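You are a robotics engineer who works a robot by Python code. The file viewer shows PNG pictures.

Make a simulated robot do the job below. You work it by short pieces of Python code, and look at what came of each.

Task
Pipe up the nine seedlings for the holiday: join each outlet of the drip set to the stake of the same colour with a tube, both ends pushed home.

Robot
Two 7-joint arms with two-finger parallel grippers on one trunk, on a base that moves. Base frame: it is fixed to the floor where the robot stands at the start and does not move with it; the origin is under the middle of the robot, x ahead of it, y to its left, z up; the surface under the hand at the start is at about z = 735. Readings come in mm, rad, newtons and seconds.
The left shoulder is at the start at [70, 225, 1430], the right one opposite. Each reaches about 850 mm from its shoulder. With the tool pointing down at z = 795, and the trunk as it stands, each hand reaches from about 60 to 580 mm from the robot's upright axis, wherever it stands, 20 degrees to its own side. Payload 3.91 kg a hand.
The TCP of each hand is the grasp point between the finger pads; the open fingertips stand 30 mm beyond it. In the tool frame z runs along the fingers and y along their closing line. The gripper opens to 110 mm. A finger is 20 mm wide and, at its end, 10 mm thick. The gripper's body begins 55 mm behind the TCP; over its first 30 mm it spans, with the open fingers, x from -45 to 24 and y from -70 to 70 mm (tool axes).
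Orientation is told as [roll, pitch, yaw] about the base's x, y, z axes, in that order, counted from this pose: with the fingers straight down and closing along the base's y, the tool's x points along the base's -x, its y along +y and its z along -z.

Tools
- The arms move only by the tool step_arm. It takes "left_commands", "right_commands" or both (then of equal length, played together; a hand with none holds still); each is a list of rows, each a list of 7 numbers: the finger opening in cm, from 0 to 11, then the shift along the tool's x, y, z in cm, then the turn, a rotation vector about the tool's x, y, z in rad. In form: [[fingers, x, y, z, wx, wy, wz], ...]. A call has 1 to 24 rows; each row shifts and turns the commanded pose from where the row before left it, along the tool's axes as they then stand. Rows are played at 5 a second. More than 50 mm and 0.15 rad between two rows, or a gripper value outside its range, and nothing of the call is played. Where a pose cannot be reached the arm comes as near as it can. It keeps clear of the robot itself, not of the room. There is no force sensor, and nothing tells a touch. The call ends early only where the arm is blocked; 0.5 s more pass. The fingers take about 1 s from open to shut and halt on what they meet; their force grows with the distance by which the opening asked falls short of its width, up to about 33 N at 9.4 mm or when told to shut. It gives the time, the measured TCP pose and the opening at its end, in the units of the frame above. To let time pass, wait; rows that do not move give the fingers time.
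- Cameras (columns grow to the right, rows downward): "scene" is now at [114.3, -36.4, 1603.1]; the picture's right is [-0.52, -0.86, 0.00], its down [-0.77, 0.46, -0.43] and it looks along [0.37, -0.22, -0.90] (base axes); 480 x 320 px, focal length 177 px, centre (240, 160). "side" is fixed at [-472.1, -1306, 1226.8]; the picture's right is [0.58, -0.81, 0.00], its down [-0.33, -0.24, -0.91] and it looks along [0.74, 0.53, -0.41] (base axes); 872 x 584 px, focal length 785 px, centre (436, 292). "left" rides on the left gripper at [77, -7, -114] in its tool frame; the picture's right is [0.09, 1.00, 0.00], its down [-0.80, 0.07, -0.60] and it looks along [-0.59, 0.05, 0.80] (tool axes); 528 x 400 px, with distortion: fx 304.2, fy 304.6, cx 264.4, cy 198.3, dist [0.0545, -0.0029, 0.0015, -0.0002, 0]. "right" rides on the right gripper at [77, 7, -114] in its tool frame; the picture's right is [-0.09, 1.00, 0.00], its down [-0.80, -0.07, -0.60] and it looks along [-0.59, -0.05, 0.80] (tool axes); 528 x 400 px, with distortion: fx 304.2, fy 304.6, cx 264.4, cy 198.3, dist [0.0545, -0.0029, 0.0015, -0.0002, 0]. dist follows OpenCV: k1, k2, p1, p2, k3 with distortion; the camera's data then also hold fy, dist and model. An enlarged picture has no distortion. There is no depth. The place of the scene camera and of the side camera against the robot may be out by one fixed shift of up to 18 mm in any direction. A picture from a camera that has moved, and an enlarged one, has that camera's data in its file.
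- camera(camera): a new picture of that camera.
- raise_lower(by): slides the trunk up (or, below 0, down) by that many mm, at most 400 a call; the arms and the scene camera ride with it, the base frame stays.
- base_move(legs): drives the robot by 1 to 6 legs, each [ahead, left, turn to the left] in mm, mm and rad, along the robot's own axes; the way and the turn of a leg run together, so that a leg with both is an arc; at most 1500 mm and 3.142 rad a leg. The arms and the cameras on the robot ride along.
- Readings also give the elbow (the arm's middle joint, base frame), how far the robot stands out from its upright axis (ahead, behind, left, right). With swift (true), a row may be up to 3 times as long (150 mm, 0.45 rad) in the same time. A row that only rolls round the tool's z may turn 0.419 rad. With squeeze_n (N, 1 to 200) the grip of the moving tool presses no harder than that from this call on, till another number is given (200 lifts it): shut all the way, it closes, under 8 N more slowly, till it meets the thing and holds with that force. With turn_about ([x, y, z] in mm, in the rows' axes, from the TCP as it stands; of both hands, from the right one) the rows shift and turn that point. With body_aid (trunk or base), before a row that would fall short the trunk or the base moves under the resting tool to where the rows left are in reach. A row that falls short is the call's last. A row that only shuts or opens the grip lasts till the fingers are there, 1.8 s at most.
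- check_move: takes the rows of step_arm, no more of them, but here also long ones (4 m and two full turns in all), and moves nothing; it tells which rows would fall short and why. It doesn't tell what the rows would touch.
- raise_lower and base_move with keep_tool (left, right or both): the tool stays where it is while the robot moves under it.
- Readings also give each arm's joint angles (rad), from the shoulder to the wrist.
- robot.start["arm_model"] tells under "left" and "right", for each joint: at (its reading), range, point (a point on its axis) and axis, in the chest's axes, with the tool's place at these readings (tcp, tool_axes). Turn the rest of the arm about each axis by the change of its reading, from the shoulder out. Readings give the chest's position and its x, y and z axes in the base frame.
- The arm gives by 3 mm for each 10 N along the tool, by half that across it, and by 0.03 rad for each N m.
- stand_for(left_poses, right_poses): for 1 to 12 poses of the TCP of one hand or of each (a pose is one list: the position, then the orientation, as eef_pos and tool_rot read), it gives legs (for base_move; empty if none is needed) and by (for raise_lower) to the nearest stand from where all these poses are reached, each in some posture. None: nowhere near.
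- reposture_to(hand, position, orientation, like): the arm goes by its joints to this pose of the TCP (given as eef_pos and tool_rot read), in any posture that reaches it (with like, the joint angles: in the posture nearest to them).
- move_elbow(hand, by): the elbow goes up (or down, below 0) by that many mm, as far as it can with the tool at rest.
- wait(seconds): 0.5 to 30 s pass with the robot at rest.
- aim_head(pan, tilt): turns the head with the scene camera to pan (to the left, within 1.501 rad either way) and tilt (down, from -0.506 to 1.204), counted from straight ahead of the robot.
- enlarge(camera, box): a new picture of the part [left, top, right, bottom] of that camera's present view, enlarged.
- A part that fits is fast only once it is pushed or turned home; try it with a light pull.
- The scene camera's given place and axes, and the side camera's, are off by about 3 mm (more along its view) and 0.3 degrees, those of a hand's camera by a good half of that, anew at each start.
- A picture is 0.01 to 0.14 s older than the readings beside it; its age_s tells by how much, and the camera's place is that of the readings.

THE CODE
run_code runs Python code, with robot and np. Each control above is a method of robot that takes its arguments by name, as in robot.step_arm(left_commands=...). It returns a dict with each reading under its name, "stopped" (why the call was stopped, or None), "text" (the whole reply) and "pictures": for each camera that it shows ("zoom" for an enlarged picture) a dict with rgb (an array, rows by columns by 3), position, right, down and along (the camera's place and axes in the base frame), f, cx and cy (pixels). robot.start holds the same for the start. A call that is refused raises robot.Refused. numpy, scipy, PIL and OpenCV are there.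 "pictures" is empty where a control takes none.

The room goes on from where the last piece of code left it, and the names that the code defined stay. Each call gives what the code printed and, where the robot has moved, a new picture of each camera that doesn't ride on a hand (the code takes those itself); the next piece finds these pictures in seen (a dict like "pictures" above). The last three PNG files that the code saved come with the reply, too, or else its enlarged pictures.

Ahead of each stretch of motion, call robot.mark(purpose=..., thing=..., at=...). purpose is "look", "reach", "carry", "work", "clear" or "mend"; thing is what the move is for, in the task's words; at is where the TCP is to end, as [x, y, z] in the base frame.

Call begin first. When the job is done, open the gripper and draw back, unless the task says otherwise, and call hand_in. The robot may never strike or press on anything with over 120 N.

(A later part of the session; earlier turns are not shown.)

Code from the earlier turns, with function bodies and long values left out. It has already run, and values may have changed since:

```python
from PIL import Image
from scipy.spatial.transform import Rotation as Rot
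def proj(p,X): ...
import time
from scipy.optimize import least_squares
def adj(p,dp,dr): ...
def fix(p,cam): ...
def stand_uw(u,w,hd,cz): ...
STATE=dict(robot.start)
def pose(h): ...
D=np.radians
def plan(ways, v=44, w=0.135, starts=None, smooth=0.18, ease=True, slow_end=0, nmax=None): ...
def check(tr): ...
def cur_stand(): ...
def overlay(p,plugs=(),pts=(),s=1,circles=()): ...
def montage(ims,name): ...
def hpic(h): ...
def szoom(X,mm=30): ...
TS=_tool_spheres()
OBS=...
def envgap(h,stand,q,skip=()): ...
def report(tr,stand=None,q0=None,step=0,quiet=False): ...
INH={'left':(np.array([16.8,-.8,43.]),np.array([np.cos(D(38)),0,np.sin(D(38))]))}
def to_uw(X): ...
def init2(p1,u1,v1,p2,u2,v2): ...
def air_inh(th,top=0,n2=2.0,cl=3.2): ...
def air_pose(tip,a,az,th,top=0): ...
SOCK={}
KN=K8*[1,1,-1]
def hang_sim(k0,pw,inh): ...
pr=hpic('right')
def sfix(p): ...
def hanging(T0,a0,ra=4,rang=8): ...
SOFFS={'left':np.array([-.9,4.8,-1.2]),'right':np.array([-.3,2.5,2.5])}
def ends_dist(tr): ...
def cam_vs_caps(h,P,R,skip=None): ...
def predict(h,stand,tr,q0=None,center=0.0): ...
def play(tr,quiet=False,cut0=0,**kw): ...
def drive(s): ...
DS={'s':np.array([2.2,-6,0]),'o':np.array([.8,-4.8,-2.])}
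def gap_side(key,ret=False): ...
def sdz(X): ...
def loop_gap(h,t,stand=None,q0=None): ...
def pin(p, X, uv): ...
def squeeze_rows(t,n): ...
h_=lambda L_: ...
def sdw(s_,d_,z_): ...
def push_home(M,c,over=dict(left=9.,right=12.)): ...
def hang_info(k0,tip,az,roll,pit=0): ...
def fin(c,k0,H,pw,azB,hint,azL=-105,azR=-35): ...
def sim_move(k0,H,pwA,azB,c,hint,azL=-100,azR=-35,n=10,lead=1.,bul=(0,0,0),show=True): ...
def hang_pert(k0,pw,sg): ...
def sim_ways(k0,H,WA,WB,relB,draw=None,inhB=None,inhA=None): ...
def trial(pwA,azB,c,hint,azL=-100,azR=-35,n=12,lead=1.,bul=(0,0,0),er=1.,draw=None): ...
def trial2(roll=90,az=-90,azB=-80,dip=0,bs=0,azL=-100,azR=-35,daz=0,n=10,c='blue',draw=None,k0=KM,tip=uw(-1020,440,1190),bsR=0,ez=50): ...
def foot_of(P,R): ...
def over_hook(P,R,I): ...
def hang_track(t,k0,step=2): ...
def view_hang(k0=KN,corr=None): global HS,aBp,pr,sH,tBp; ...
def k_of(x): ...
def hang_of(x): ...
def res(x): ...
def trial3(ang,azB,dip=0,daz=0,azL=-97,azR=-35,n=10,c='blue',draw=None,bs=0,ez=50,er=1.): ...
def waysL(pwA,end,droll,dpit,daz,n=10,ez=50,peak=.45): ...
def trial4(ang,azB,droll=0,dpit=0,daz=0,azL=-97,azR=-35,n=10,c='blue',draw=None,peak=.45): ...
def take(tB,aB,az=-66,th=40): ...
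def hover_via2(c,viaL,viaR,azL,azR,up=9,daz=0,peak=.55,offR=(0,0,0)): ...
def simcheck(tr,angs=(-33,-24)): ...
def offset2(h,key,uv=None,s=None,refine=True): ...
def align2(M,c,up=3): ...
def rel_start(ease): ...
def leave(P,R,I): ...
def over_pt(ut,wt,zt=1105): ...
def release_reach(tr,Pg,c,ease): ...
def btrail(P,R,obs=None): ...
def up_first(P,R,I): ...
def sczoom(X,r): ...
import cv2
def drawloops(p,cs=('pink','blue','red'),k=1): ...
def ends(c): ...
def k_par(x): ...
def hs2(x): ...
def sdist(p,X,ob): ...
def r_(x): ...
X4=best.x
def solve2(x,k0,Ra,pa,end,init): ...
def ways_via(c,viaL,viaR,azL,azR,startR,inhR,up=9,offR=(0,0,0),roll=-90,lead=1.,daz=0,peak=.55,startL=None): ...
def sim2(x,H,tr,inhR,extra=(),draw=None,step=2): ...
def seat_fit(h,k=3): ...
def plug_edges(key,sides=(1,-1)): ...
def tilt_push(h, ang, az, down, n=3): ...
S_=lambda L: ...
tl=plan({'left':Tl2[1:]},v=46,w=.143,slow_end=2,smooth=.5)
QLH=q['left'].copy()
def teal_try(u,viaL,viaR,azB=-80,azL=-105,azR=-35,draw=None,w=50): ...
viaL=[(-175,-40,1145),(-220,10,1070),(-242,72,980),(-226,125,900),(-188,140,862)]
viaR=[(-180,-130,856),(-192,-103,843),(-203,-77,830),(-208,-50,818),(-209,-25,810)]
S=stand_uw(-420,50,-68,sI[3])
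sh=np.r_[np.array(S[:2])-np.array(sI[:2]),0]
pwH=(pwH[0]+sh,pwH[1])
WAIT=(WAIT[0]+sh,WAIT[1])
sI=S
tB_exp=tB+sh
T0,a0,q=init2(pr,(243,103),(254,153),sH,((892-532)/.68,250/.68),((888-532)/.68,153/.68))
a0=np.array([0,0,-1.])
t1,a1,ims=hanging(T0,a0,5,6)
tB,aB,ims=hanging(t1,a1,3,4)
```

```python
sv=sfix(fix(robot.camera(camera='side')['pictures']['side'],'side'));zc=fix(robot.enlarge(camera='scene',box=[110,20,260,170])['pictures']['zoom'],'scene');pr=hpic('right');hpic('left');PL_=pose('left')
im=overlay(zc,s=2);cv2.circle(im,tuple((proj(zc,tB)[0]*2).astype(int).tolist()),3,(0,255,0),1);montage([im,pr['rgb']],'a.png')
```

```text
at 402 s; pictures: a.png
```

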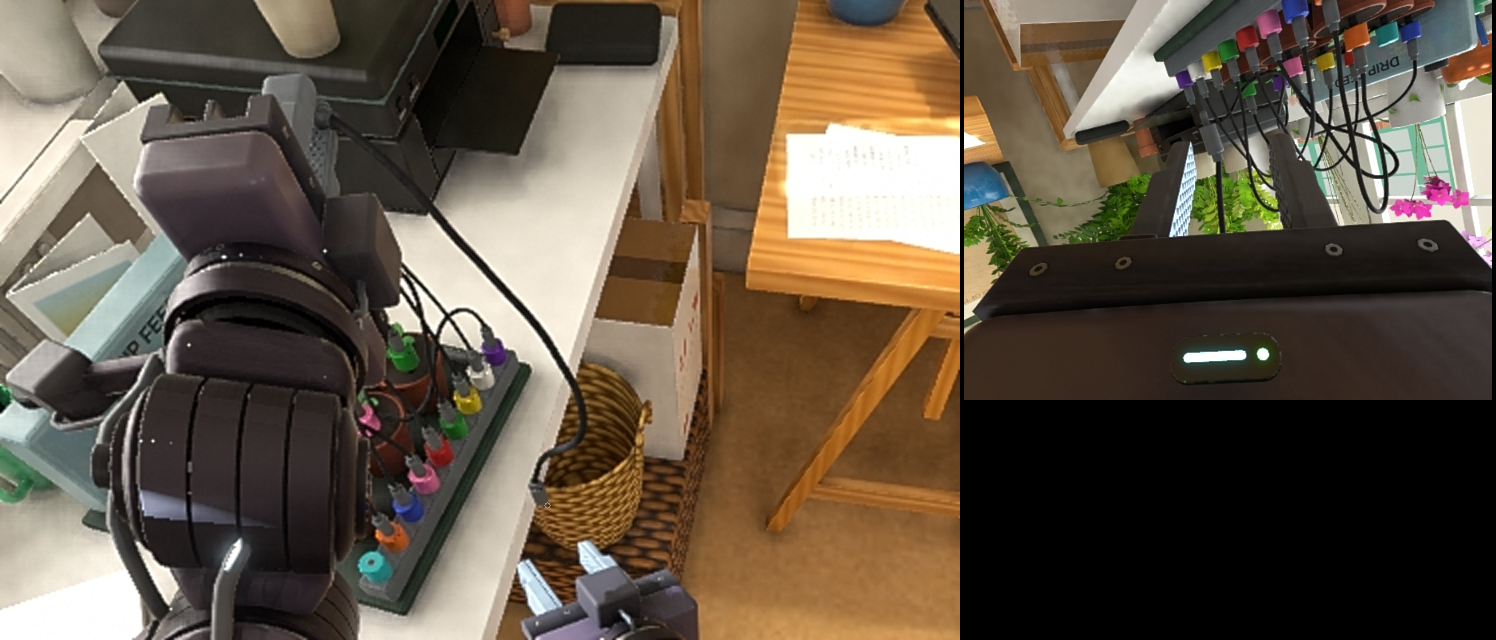

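```python
obs=np.array([(385,4),(352,30),(315,68),(282,100),(266,130),(263,155),(273,183),(297,212),(325,242),(352,272),(373,300),(384,322)],float)
obs2=np.array([(338,125),(385,163),(430,207),(475,258),(520,306),(555,352),(577,395),(582,425),(572,446),(548,455),(538,472)],float)/2+(proj(zc,tB)[0]-np.array([541,505])/2)
obs3=np.array([(1219,170),(1220,200),(1222,230)],float)-[964,0]
def r_(x):
    k,X,Rs,E=hs2(x);aa=Rs[-1,:,0];return np.r_[sdist(sv,X,obs),np.array(sdist(zc,X,obs2))*.7,sdist(pr,X[-9:],obs3),(X[-1]+aa*38.7-tB),(aa-aB)*40,x[2:6]*3,(x[1]-1)*6,(x[0]-np.pi)*3,(x[6]-1.6)*6,(x[7]-1.6)*4,(x[8]-1.05)*60]
n=9;s=least_squares(r_,X4,jac=lambda x:np.stack([(r_(x+np.eye(n)[i]*.02)-r_(x-np.eye(n)[i]*.02))/.04 for i in range(n)],1),max_nfev=14);print(s.x,s.cost)
X5=s.x;H5=hs2(X5)
a_=sv['rgb'].copy();cv2.polylines(a_,[proj(sv,H5[1]).astype(np.int32)],False,(255,0,0),1);b_=zc['rgb'].copy();cv2.polylines(b_,[proj(zc,H5[1]).astype(np.int32)],False,(255,0,0),1);montage([a_,b_],'a.png')
X=H5[1];Xd=np.concatenate([X[2:-1],(X[2:-2]+X[3:-1])/2])
for az in(-45,-55,-65,-75,-82):
    P,R,d=air_pose(tB,aB,D(az),40);g=np.linalg.norm((P+TS[:,:3]@R.T)[:,None]-Xd[None],axis=2)-TS[:,3:];i,j=np.unravel_index(g.argmin(),g.shape);far=TS[:,2]<-45
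    print(az,round(g.min(),1),TS[i],'body',round(g[far].min(),1),[tuple((R.T@(x-P)).round().astype(int).tolist()) for x in X[::-1][1:13:2]])
```

```text
[ 3.28  0.7  -0.08 -0.28 -0.1   0.52  1.62  2.58  1.04] 83.20778192926788
-45 -9.4 [-28.   0. -70.  20.] body -9.4 [(-19, -2, 1), (-29, 0, -29), (-37, 1, -60), (-43, 3, -91), (-51, 4, -121), (-66, 5, -150)]
-55 -7.3 [-28.   0. -70.  20.] body -7.3 [(-19, -3, 1), (-29, -4, -29), (-37, -6, -59), (-43, -8, -91), (-52, -10, -121), (-66, -10, -149)]
-65 -3.0 [-28. -26. -70.  20.] body -3.0 [(-20, -3, 2), (-30, -8, -28), (-38, -13, -58), (-45, -18, -89), (-53, -23, -119), (-68, -26, -147)]
-75 -4.3 [-28. -26. -70.  20.] body -4.3 [(-20, -4, 2), (-31, -11, -27), (-40, -20, -56), (-47, -28, -86), (-57, -36, -115), (-72, -41, -142)]
-82 -2.1 [-28. -26. -70.  20.] body -2.1 [(-20, -4, 3), (-32, -14, -25), (-41, -24, -54), (-50, -34, -83), (-60, -44, -111), (-76, -50, -138)]
at 402 s; pictures: a.png
```

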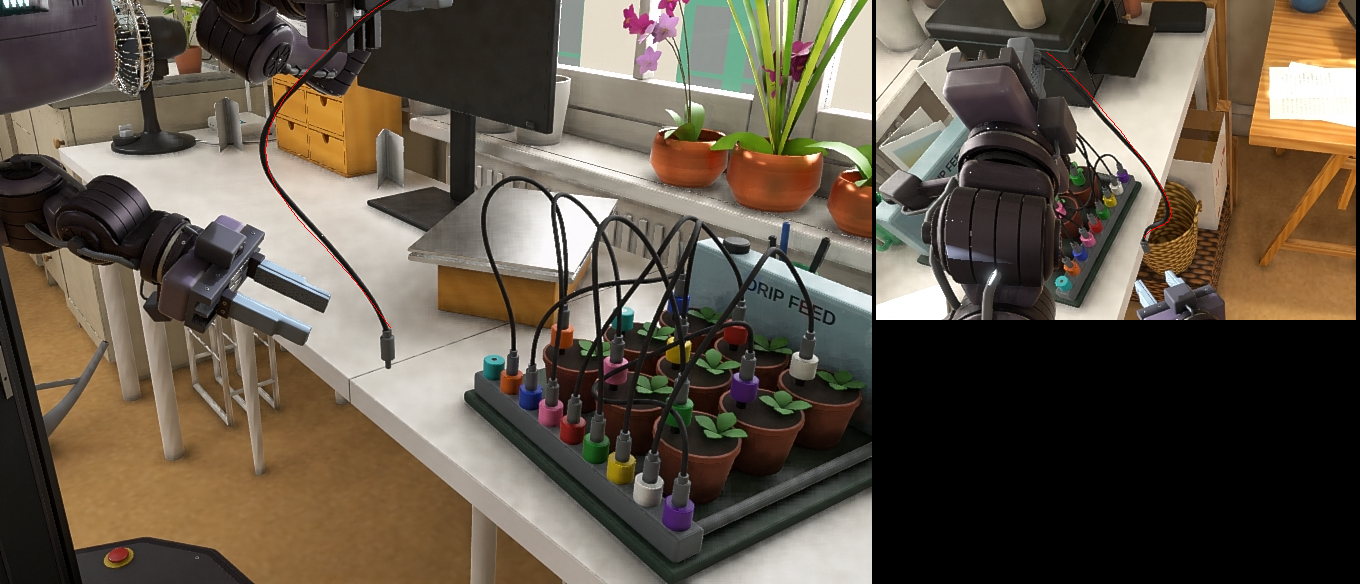

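```python
print(TS[(TS[:,2]<-40)].round())
for th in(40,36,33):
  for az in(-65,-75,-82):
    P,R,d=air_pose(tB,aB,D(az),th);g=np.linalg.norm((P+TS[:,:3]@R.T)[:,None]-Xd[None],axis=2)-TS[:,3:];far=TS[:,2]<-45
    print(th,az,'body',round(g[far].min(),1),[tuple((R.T@(x-P)).round().astype(int).tolist()) for x in X[::-1][3:11:2]])
Pq,Rq=pose('right');s=szoom(Pq+Rq@[-20,0,-60],70);im=overlay(s)
for y in(-20,20):
    pts=np.array([Pq+Rq@v for v in [(-24,y,-55),(-45,y,-55),(-45,y,-85),(-24,y,-85)]]);cv2.polylines(im,[proj(s,pts).astype(np.int32)],False,(0,255,0),1)
pts=np.array([Pq+Rq@v for v in [(-24,-70,-55),(-24,70,-55),(24,70,-55),(24,-70,-55)]]);cv2.polylines(im,[proj(s,pts).astype(np.int32)],True,(255,0,0),1)
Image.fromarray(im).save('a.png')
```

```text
[[   0.  -15.  -48.   11.]
 [   0.   15.  -48.   11.]
 [ -28.  -52.  -70.   20.]
 [ -28.  -26.  -70.   20.]
 [ -28.    0.  -70.   20.]
 [ -28.   26.  -70.   20.]
 [ -28.   52.  -70.   20.]
 [   7.  -52.  -70.   20.]
 [   7.  -26.  -70.   20.]
 [   7.    0.  -70.   20.]
 [   7.   26.  -70.   20.]
 [   7.   52.  -70.   20.]
 [ -28.  -52.  -98.   20.]
 [ -28.  -26.  -98.   20.]
 [ -28.    0.  -98.   20.]
 [ -28.   26.  -98.   20.]
 [ -28.   52.  -98.   20.]
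 [   7.  -52.  -98.   20.]
 [   7.  -26.  -98.   20.]
 [   7.    0.  -98.   20.]
 [   7.   26.  -98.   20.]
 [   7.   52.  -98.   20.]
 [   0.    0. -130.   40.]
 [   0.    0. -160.   42.]
 [  85.    0. -122.   23.]
 [  55.    0. -130.   12.]]
40 -65 body -3.0 [(-30, -8, -28), (-38, -13, -58), (-45, -18, -89), (-53, -23, -119)]
40 -75 body -4.3 [(-31, -11, -27), (-40, -20, -56), (-47, -28, -86), (-57, -36, -115)]
40 -82 body -2.1 [(-32, -14, -25), (-41, -24, -54), (-50, -34, -83), (-60, -44, -111)]
36 -65 body 2.9 [(-34, -8, -25), (-44, -13, -55), (-53, -18, -85), (-64, -23, -114)]
36 -75 body 2.8 [(-35, -11, -24), (-46, -20, -52), (-55, -28, -81), (-67, -36, -110)]
36 -82 body 5.2 [(-36, -14, -22), (-47, -24, -50), (-57, -34, -78), (-70, -44, -106)]
33 -65 body 7.8 [(-36, -8, -23), (-48, -13, -52), (-59, -18, -81), (-71, -23, -110)]
33 -75 body 8.3 [(-37, -11, -21), (-50, -20, -49), (-61, -28, -78), (-74, -36, -106)]
33 -82 body 10.8 [(-38, -14, -20), (-51, -24, -47), (-63, -34, -75), (-77, -44, -102)]
at 402 s; pictures: a.png
```

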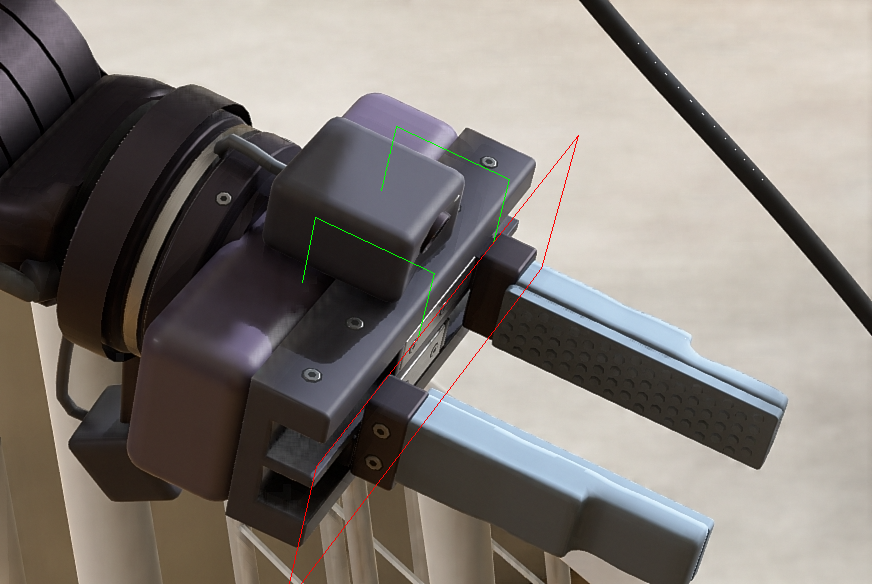

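```python
inhR=air_inh(35);PB,RB,_=air_pose(tB,aB,D(-75),35)
viaL=[(-175,-40,1145),(-220,10,1070),(-242,72,980),(-226,125,900),(-188,140,862)];viaR=[(-168,-135,856),(-186,-106,843),(-201,-78,830),(-208,-50,818),(-209,-25,810)]
P0,R0_=pose('right');tr0=plan({'right':[(PB,RB,36)]},v=20,w=.1);q0_=report(tr0)
tr_=ways_via('teal',viaL,viaR,-99,-35,(PB,RB),inhR);q=report(tr_,q0={'left':q0_['left'],'right':q0_['right']})
ok=q['info']['right'][1]>.12 and q['info']['right'][2]>80 and q['info']['right'][0]<1;print(ok,cam_vs_caps('right',tr_['right'][-1][0]-[0,0,20],tr_['right'][-1][1]))
if ok:
    t2,a2,ims=hanging(tB,aB,3,4);assert np.linalg.norm(t2-tB)<.6;tB,aB=t2,a2
    ims=take(tB,aB,-75,35);montage(ims,'a.png')
```

```text
right 6 rows; end q [-0.34 -0.17 -0.56  2.01  0.84 -0.56 -0.48] err 0.0 margin 0.23@6 cam 142@6 env 185 table@6
  arm gap 65@6 end 65
left 15 rows; end q [ 0.63  0.45 -0.57  1.24 -0.67 -0.46  0.75] err 0.1 margin 0.24@4 cam 120@4 env 47 laptop@15
right 15 rows; end q [ 0.   -0.18 -0.35  1.54 -0.11 -0.67 -0.19] err 0.0 margin 0.23@15 cam 129@8 env 82 pots@15
  arm gap 60@0 end 87
True (141.9, ('o', 'teal'))
B [-856.65  301.3   860.28] [-0.02 -0.   -1.  ] miss [-0.64 -0.07 -0.96] (((0.97, 0.06, 0.99), (1.0, 0.07, 1.0)), (None, 0.06, 0.99), (None, 0.07, 1.0), 65)
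approach [-27.48 -10.07  68.31]
right 6 rows; end q [-0.34 -0.18 -0.55  2.01  0.83 -0.55 -0.49] err 0.0 margin 0.22@6 cam 142@6 env 185 table@6
  arm gap 65@6 end 65
right 8 rows; err [-3.8  -0.01  2.95] w 11.8 q [-0.29 -0.11 -0.61  2.01  0.91 -0.59 -0.45]
in hand [19.67  0.57 39.25] vs [20.16  0.   39.55] (0.85, 0.11, 1.0)
at 404 s; pictures: scene, side, a.png
```

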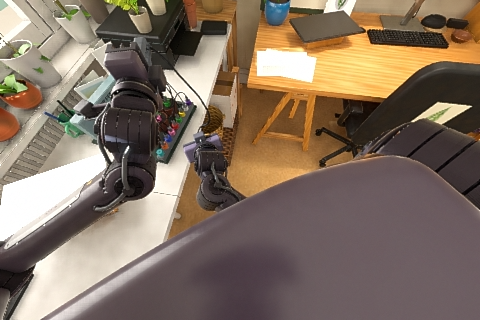

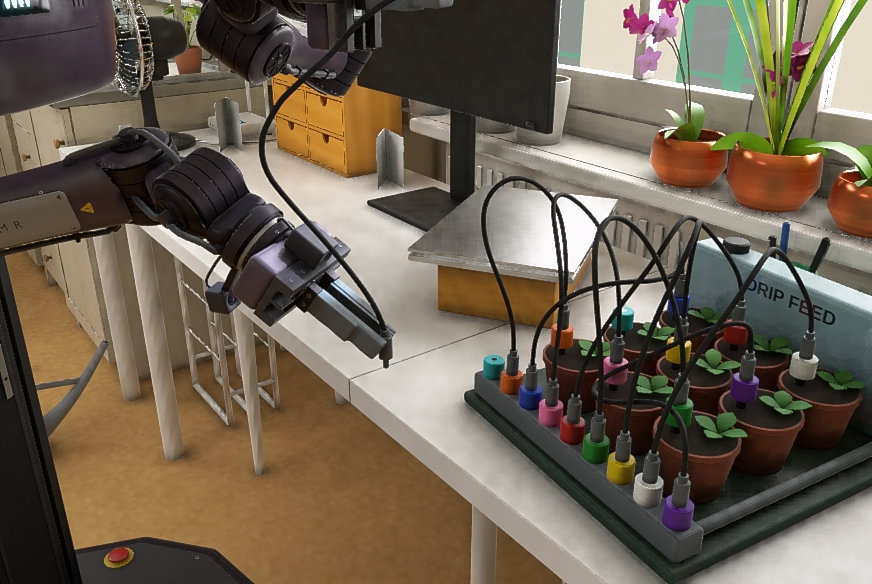

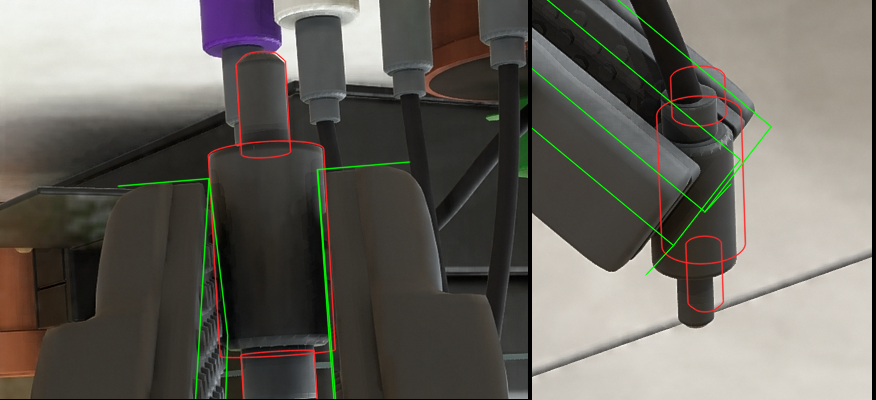

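```python
hpic('right');hpic('left');print(STATE['right_gripper_width'],STATE['left_gripper_width'],INH)
INH['left']=(INH['left'][0],np.array([np.cos(D(39.5)),0,np.sin(D(39.5))]))
DS['s']=np.array([2.4,-3.,0.]);DS['o']=np.array([-2.,-2.,-0.5])
for azL in(-99,-103):
    tr=ways_via('teal',viaL,viaR,azL,-35,pose('right'),INH['right']);q=report(tr);print(check(tr)[:200],{k:v for k,v in loop_gap('left',tr['left']).items() if v[0]<45},{k:v for k,v in loop_gap('right',tr['right']).items() if v[0]<45},max(ends_dist(tr)))
    Pl,Rl=tr['left'][-1][:2];Q=predict('left',cur_stand(),tr['left']+[(Pl-[0,0,21],Rl,0)]);print(envgap('left',cur_stand(),Q[-1,:7]),'camera',to_uw(Pl-[0,0,21]+Rl@[85,0,-122]))
c_,A_,h_s=OBS['laptop'];print([to_uw(c_+A_.T@(h_s*[i,j,1])).round() for i in(-1,1) for j in(-1,1)])
g,Xs=sim2(X5,H5,tr,INH['right'],draw='a.png');print(g,[tuple(sdz(x).astype(int).tolist()) for x in Xs[-1][::4]])
```

```text
11.8 11.6 {'left': (array([14.62,  0.18, 43.66]), array([0.75, 0.  , 0.66])), 'right': (array([19.67,  0.57, 39.25]), array([0.82, 0.  , 0.57]))}
left 15 rows; end q [ 0.62  0.49 -0.61  1.28 -0.64 -0.43  0.78] err 0.0 margin 0.22@4 cam 121@4 env 43 laptop@15
right 15 rows; end q [ 0.01 -0.12 -0.4   1.56 -0.11 -0.67 -0.12] err 0.0 margin 0.29@15 cam 128@7 env 87 pots@15
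  arm gap 60@0 end 88
every row is in reach {'pink': (11, 15, 11), 'orange': (39, 15, 39)} {'blue': (37, 15, 37), 'orange': (3, 15, 3)} 292
(25.040045301015866, 'laptop') camera [-705.67  581.16  880.07]
left 15 rows; end q [ 0.66  0.51 -0.63  1.24 -0.69 -0.35  0.77] err 0.0 margin 0.22@4 cam 121@3 env 39 laptop@15
right 15 rows; end q [ 0.01 -0.12 -0.4   1.56 -0.11 -0.67 -0.12] err 0.0 margin 0.29@15 cam 128@7 env 87 pots@15
  arm gap 60@0 end 93
every row is in reach {'pink': (16, 15, 16), 'orange': (43, 7, 44)} {'blue': (37, 15, 37), 'orange': (3, 15, 3)} 292
(19.23378520453516, 'laptop') camera [-704.13  593.11  880.07]
[array([-564.,  530.,  840.]), array([-398.,  804.,  840.]), array([-759.,  648.,  840.]), array([-593.,  922.,  840.])]
[(25, 1), (25, 0), (25, -2), (26, -3), (26, 3), (26, 16), (25, 20), (25, 19), (25, 18)] [(-163, 145, 889), (-167, 117, 945), (-172, 74, 992), (-172, 16, 1009), (-178, -22, 961), (-193, -21, 900), (-206, -1, 842)]
at 404 s; pictures: scene, side
```

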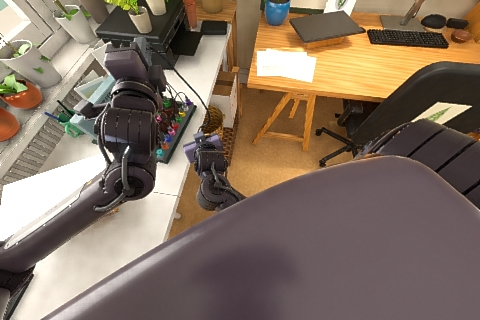

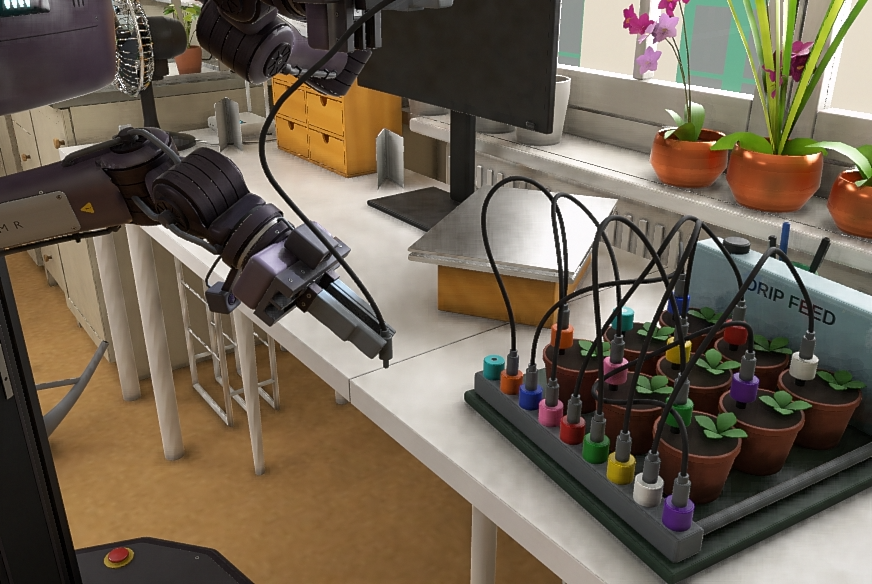

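```python
tr=ways_via('teal',viaL,viaR,-99,-35,pose('right'),INH['right']);assert check(tr)=='every row is in reach'
robot.mark(purpose='carry',thing='tube to the teal stake and outlet',at=[float(v) for v in tr['left'][-1][0]])
play(tr);time.sleep(.5)
INH0={h:(v[0].copy(),v[1].copy()) for h,v in INH.items()}
M={h:offset2(h,('s' if h=='left' else 'o','teal')) for h in('left','right')};montage(sum([m['ims'] for m in M.values()],[]),'a.png')
```

```text
left 15 rows; err [ 0.99  0.05 -1.56] w 11.6 q [ 0.62  0.5  -0.61  1.28 -0.63 -0.41  0.78]
right 15 rows; err [-0.5   1.32  1.37] w 11.8 q [ 0.01 -0.12 -0.41  1.56 -0.1  -0.67 -0.12]
left ('s', 'teal') to mouth [ 0.65  1.15 -7.31] miss 1.55 lean [-0.05 -0.34] inh [15.05  0.5  44.01] soff [ 2.05  5.13 -5.02] (0.94, 0.05, 0.95) (0.68, 0.1, 0.64) (None, 0.04, -0.17) (None, 0.05, -0.16)
right ('o', 'teal') to mouth [-2.15  0.51 -8.24] miss 0.27 lean [0.14 0.08] inh [19.66  0.5  39.21] soff [ 0.67 -1.43  2.11] (0.97, 0.05, 1.0) (1.0, 0.03, 0.99) (None, 0.04, -0.37) (None, 0.07, -0.1)
at 407 s; pictures: scene, side, a.png
```

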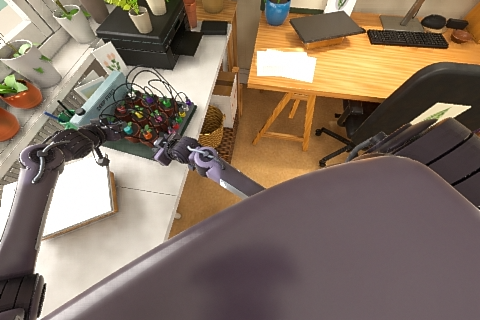

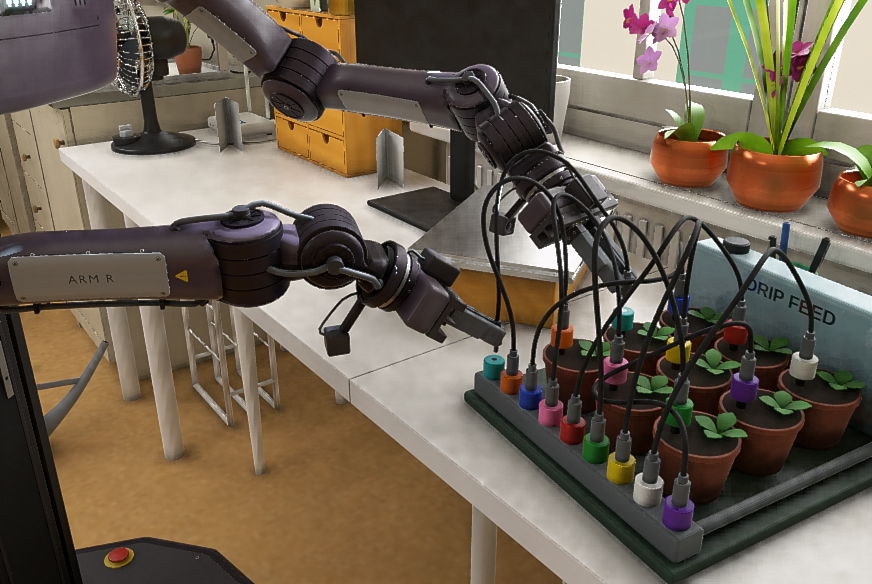

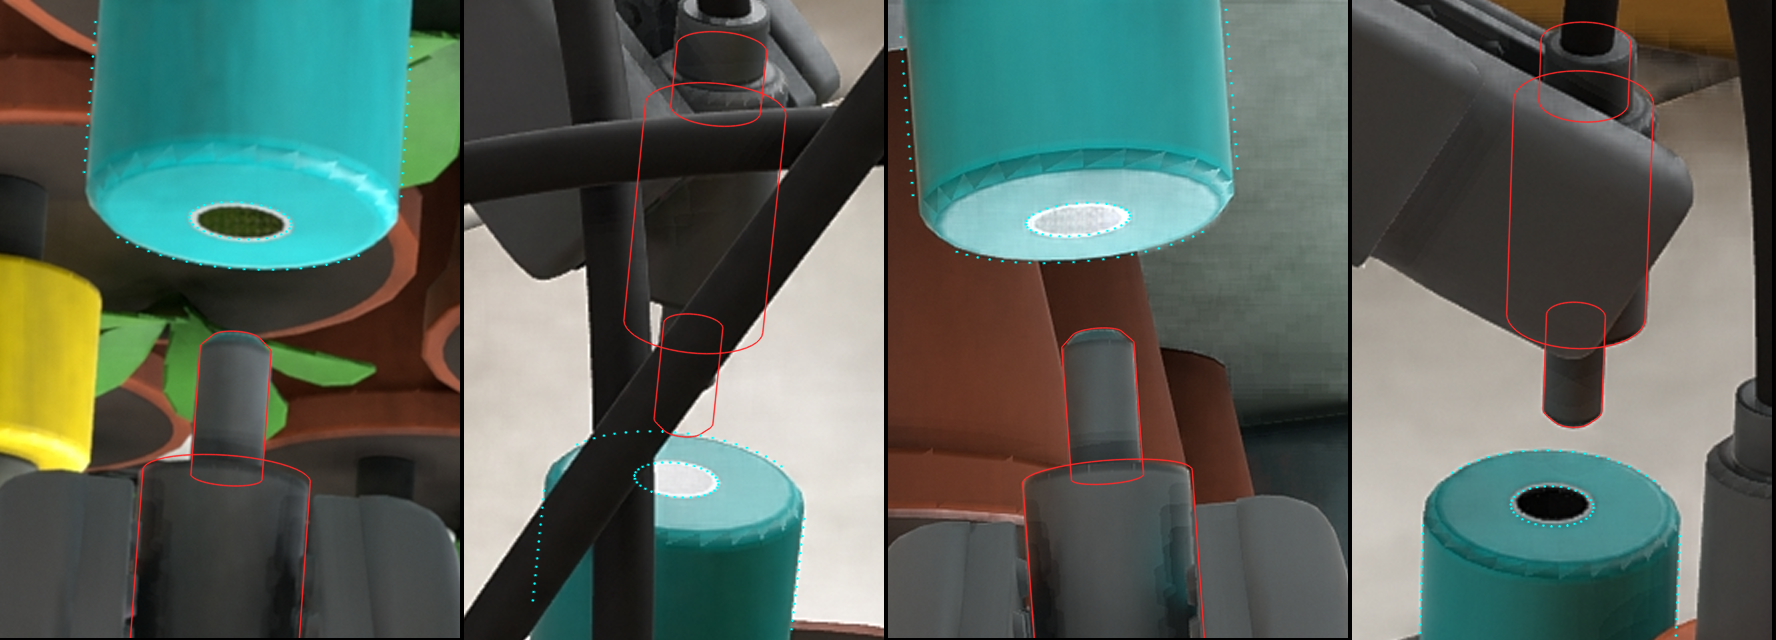

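```python
key=('s','teal');s=szoom(SOCK[key]+[0,0,25],14);im=overlay(s,s=2);u=(proj(s,SOCK[key]+[0,0,25])[0]*2).astype(int);print(u);Image.fromarray(im[u[1]-380:u[1]+380,u[0]-250:u[0]+250]).save('a.png');sT=s;uT0=u-[250,380]
```

```text
[869 583]
at 407 s; pictures: a.png
```

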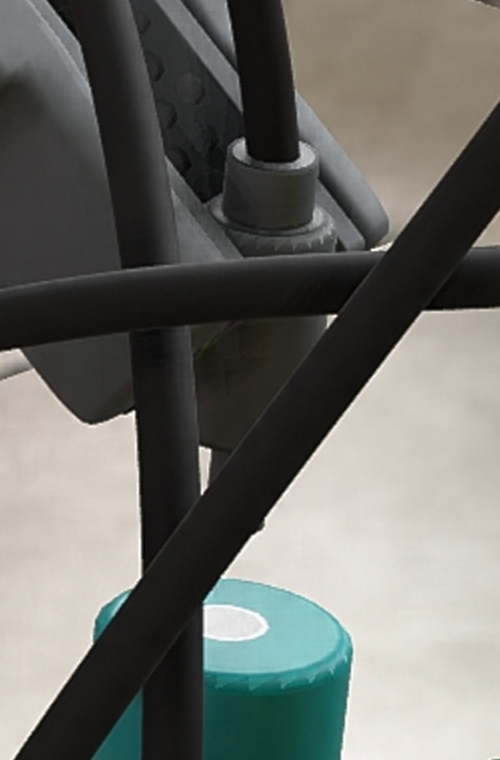

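```python
def off_collar(h,key,s,uvC,t1,a):
    s3=pin(adj(s,-SOFFS[h],np.zeros(3)),t1-a*38.5,uvC);return offset2(h,key,proj(s3,t1)[0],s,refine=False)
M['left']=off_collar('left',key,sT,(uT0+np.array([272.5,154]))/2,M['left']['tip'],M['left']['a']);montage(M['left']['ims'],'a.png')
```

```text
left ('s', 'teal') to mouth [-0.39 -0.33 -9.28] miss 0.01 lean [-0.05 -0.34] inh [15.04  0.5  44.01] soff [ 2.49  5.54 -1.16] (0.94, 0.06, 0.94) None (None, 0.04, -0.03) (None, 0.07, -0.17)
at 407 s; pictures: a.png
```

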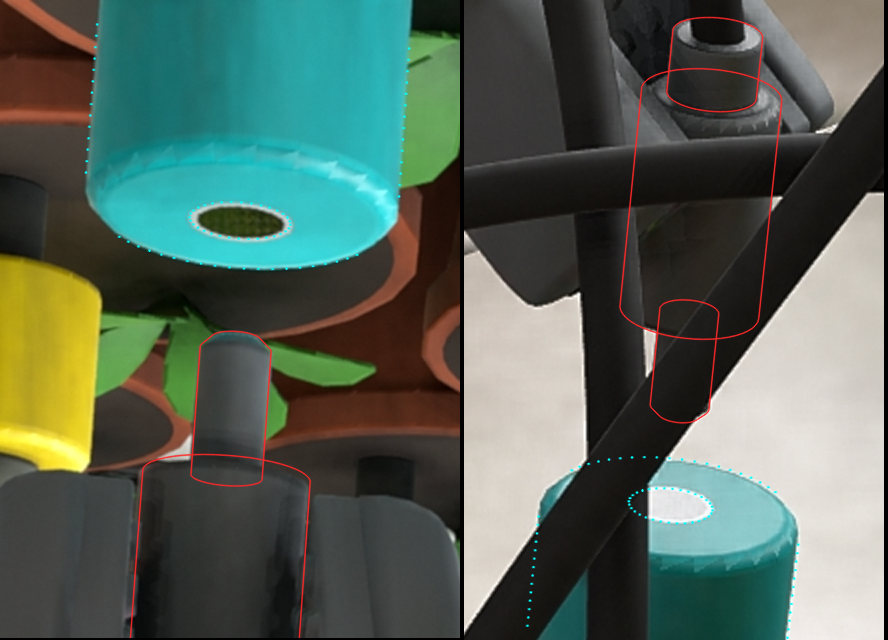

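```python
M=align2(M,'teal')
```

```text
left ('s', 'teal') to mouth [-0.39 -0.34 -3.75] miss 0.04 lean [0.01 0.29] inh [14.95  0.4  43.92] soff [ 1.63  6.92 -0.96] (0.99, 0.05, 0.99) (None, 0.05, 0.7) (None, 0.04, -0.03) (None, 0.05, -0.14)
right ('o', 'teal') to mouth [ 0.96 -0.3  -2.88] miss 0.01 lean [-0.    0.03] inh [19.59  0.49 39.21] soff [ 0.92 -1.38  2.54] (1.0, 0.07, 0.99) (None, 0.07, 0.98) (None, 0.04, -0.36) (None, 0.03, -0.09)
at 409 s; pictures: scene, side, a.png
```

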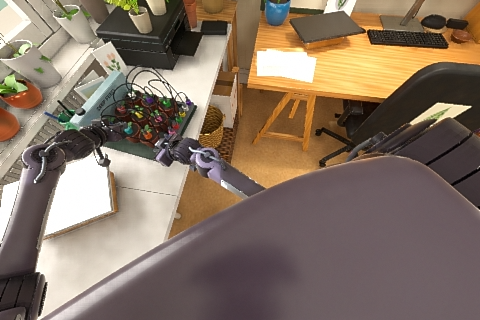

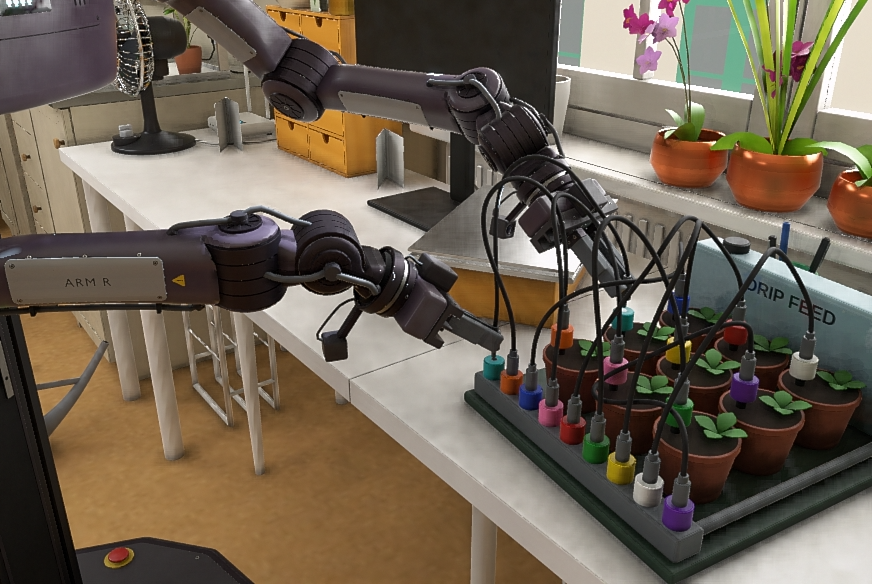

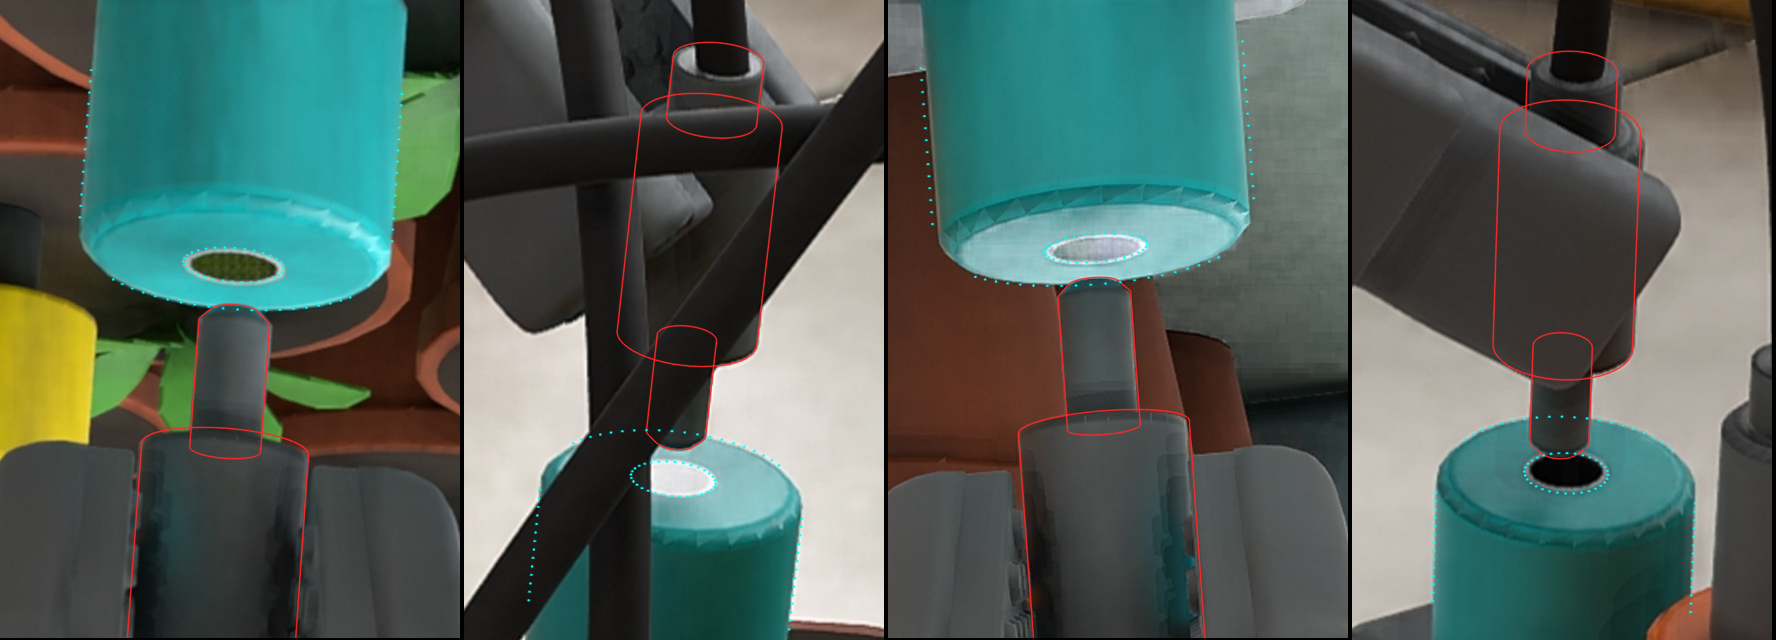

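```python
push_home(M,'teal',over=dict(left=10.,right=12.))
Image.fromarray(np.concatenate([seat_fit('left'),seat_fit('right')],0)).save('b.png');print(plug_edges(('s','teal'),(1,)),plug_edges(('o','teal'),(1,)))
```

```text
left gauge -0.40 47 11.6
right gauge -1.50 34 11.8
{'left': array([  1.64,   0.41, -11.7 ]), 'right': array([-1.16, -0.29, -9.57])}
cap shift 0.09999999999998899 0.09999999999999964 rim gap -0.1 view el 13.4
cap shift 0.049999999999989164 -0.20000000000000018 rim gap -0.25 view el 9.2
{1: 'x0 -0.01 tilt 0.9 n11 cap -0.04'} {1: 'x0 0.34 tilt -1.1 n5 cap 0.00'}
at 410 s; pictures: scene, side, a.png, b.png
```

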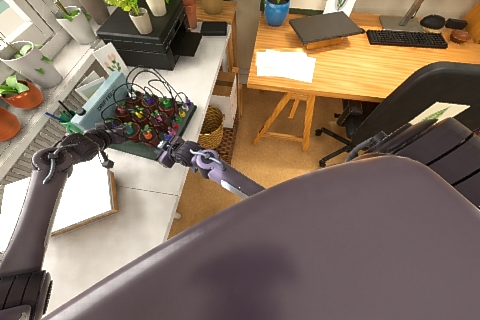

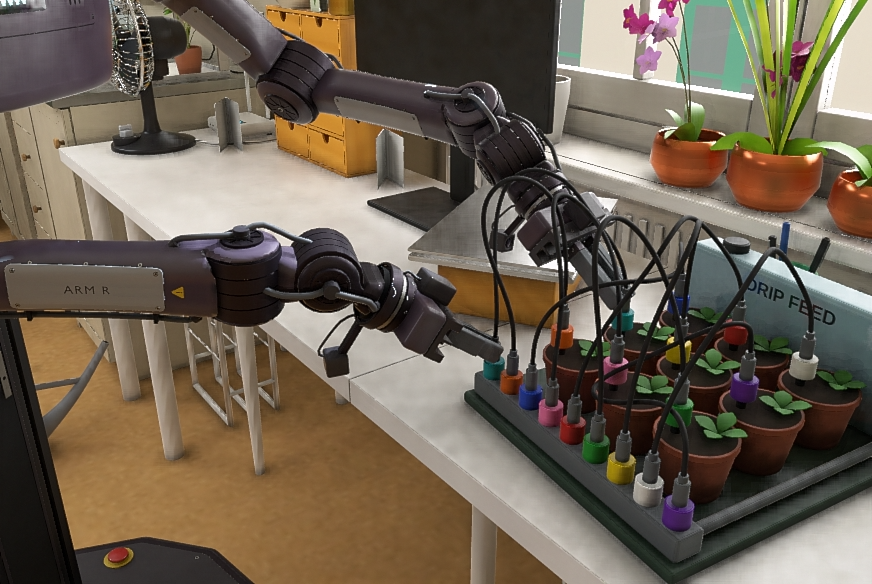

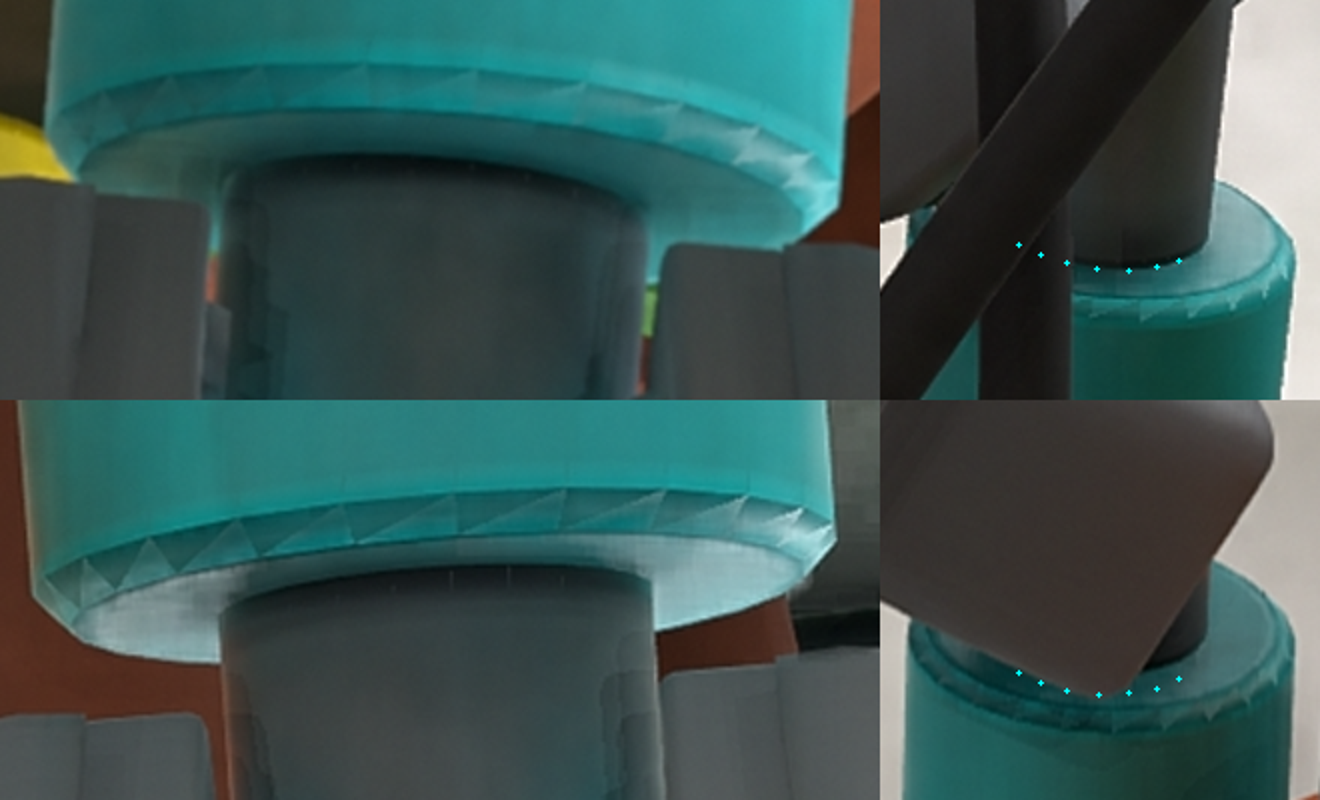

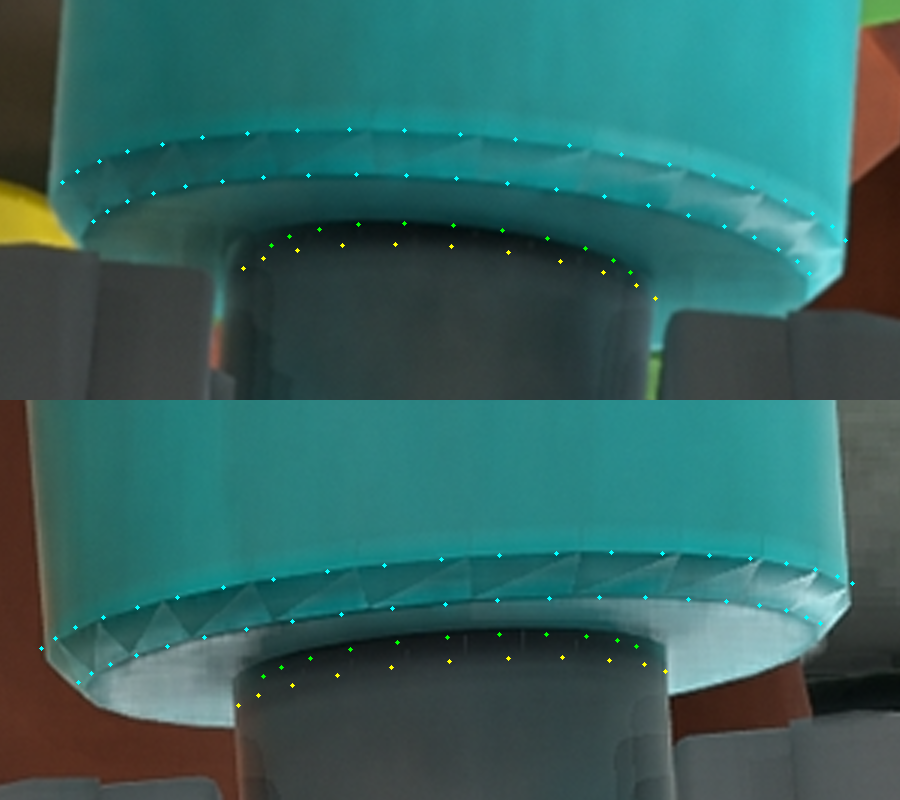

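```python
cols=['teal','orange','blue','pink','red','green','yellow','white','purple'];rows_=[]
for k in('o','s'):
    r=[]
    for c in cols:
        g,sc,im=gap_side((k,c));print(k,c,'%.2f'%g,sc,end=' | ');r.append(cv2.resize(im,(196,178),interpolation=cv2.INTER_AREA))
    rows_.append(np.concatenate(r,1));print()
Image.fromarray(np.concatenate(rows_,0)).save('a.png')
montage([overlay(hpic('left'),s=1.5),overlay(hpic('right'),s=1.5)],'b.png')
```

```text
o teal -1.50 33 | o orange -0.05 65 | o blue -0.20 46 | o pink 0.05 86 | o red -0.05 46 | o green -0.15 36 | o yellow -0.10 80 | o white 0.20 88 | o purple -0.10 37 | 
s teal -0.40 48 | s orange -0.30 90 | s blue -0.30 37 | s pink -0.05 93 | s red -0.55 65 | s green -0.10 35 | s yellow 1.35 5 | s white -0.10 127 | s purple 0.00 36 |
at 410 s; pictures: a.png, b.png
```

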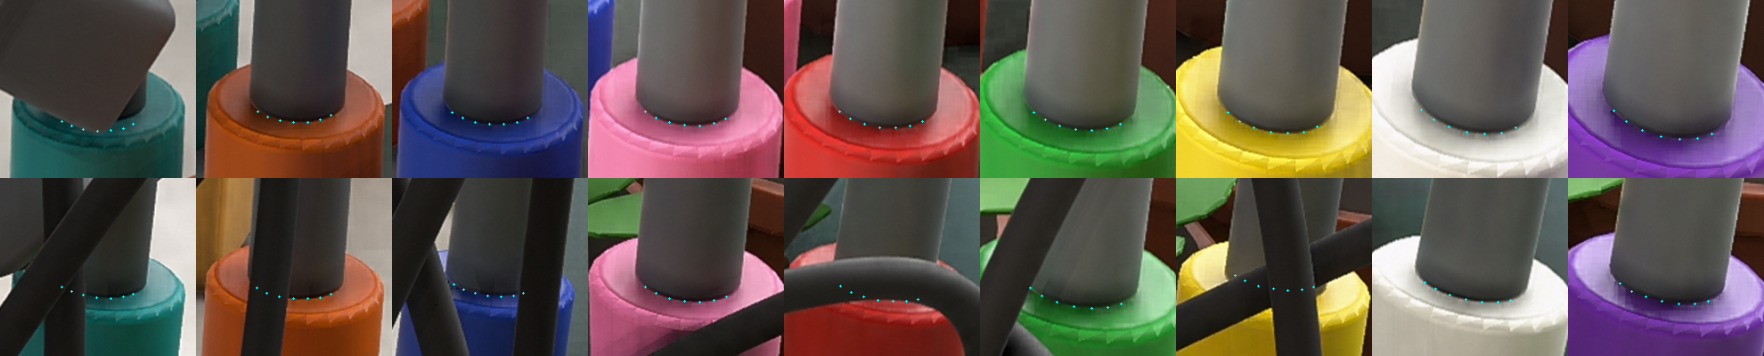

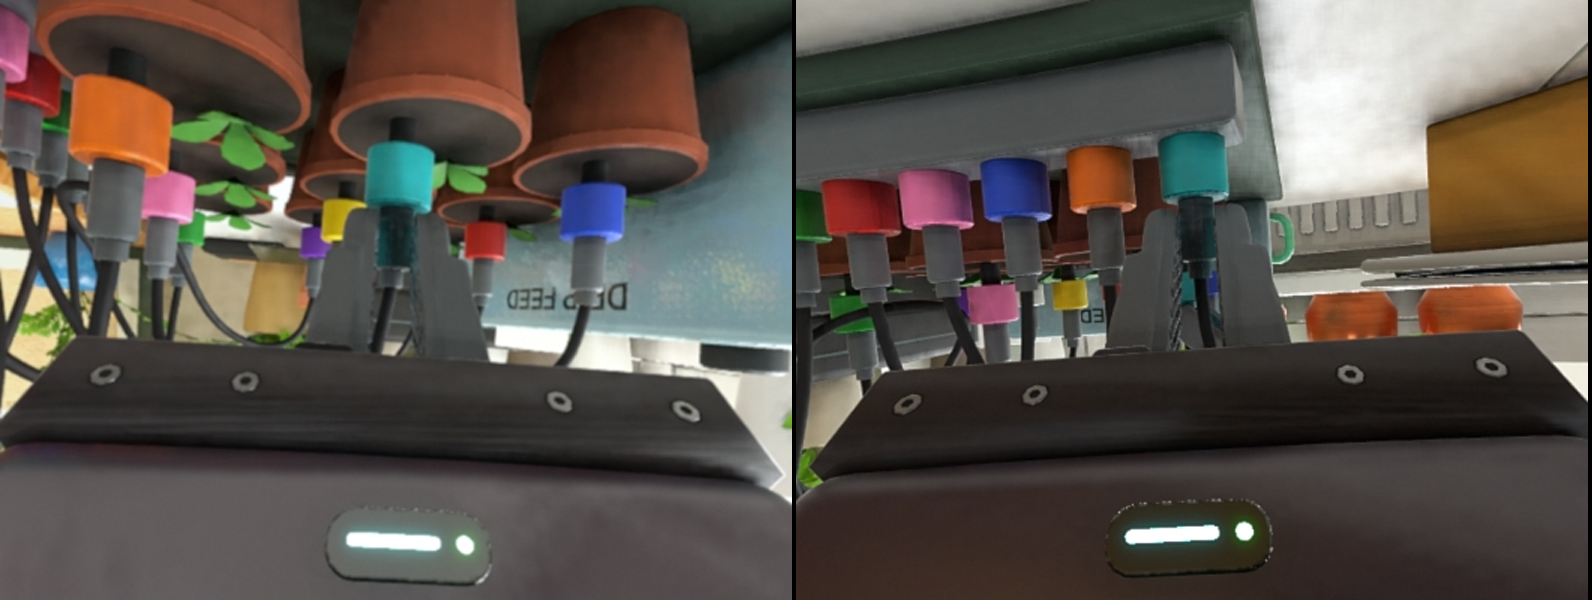

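```python
ims=[]
for h,c,(u,v) in[('left','red',(486/1.5,258/1.5)),('left','blue',(592/1.5,238/1.5)),('right','yellow',((1070-796)/1.5,310/1.5)),('right','pink',((995-796)/1.5,323/1.5))]:
    z=robot.enlarge(camera=h,box=[int(u-44),int(v-33),int(u+44),int(v+33)])['pictures']['zoom']['rgb'];ims.append(cv2.resize(z[80:320,130:400],None,fx=1.6,fy=1.6,interpolation=cv2.INTER_CUBIC)[::-1,::-1])
montage(ims,'a.png')
```

```text
at 410 s; pictures: a.png
```

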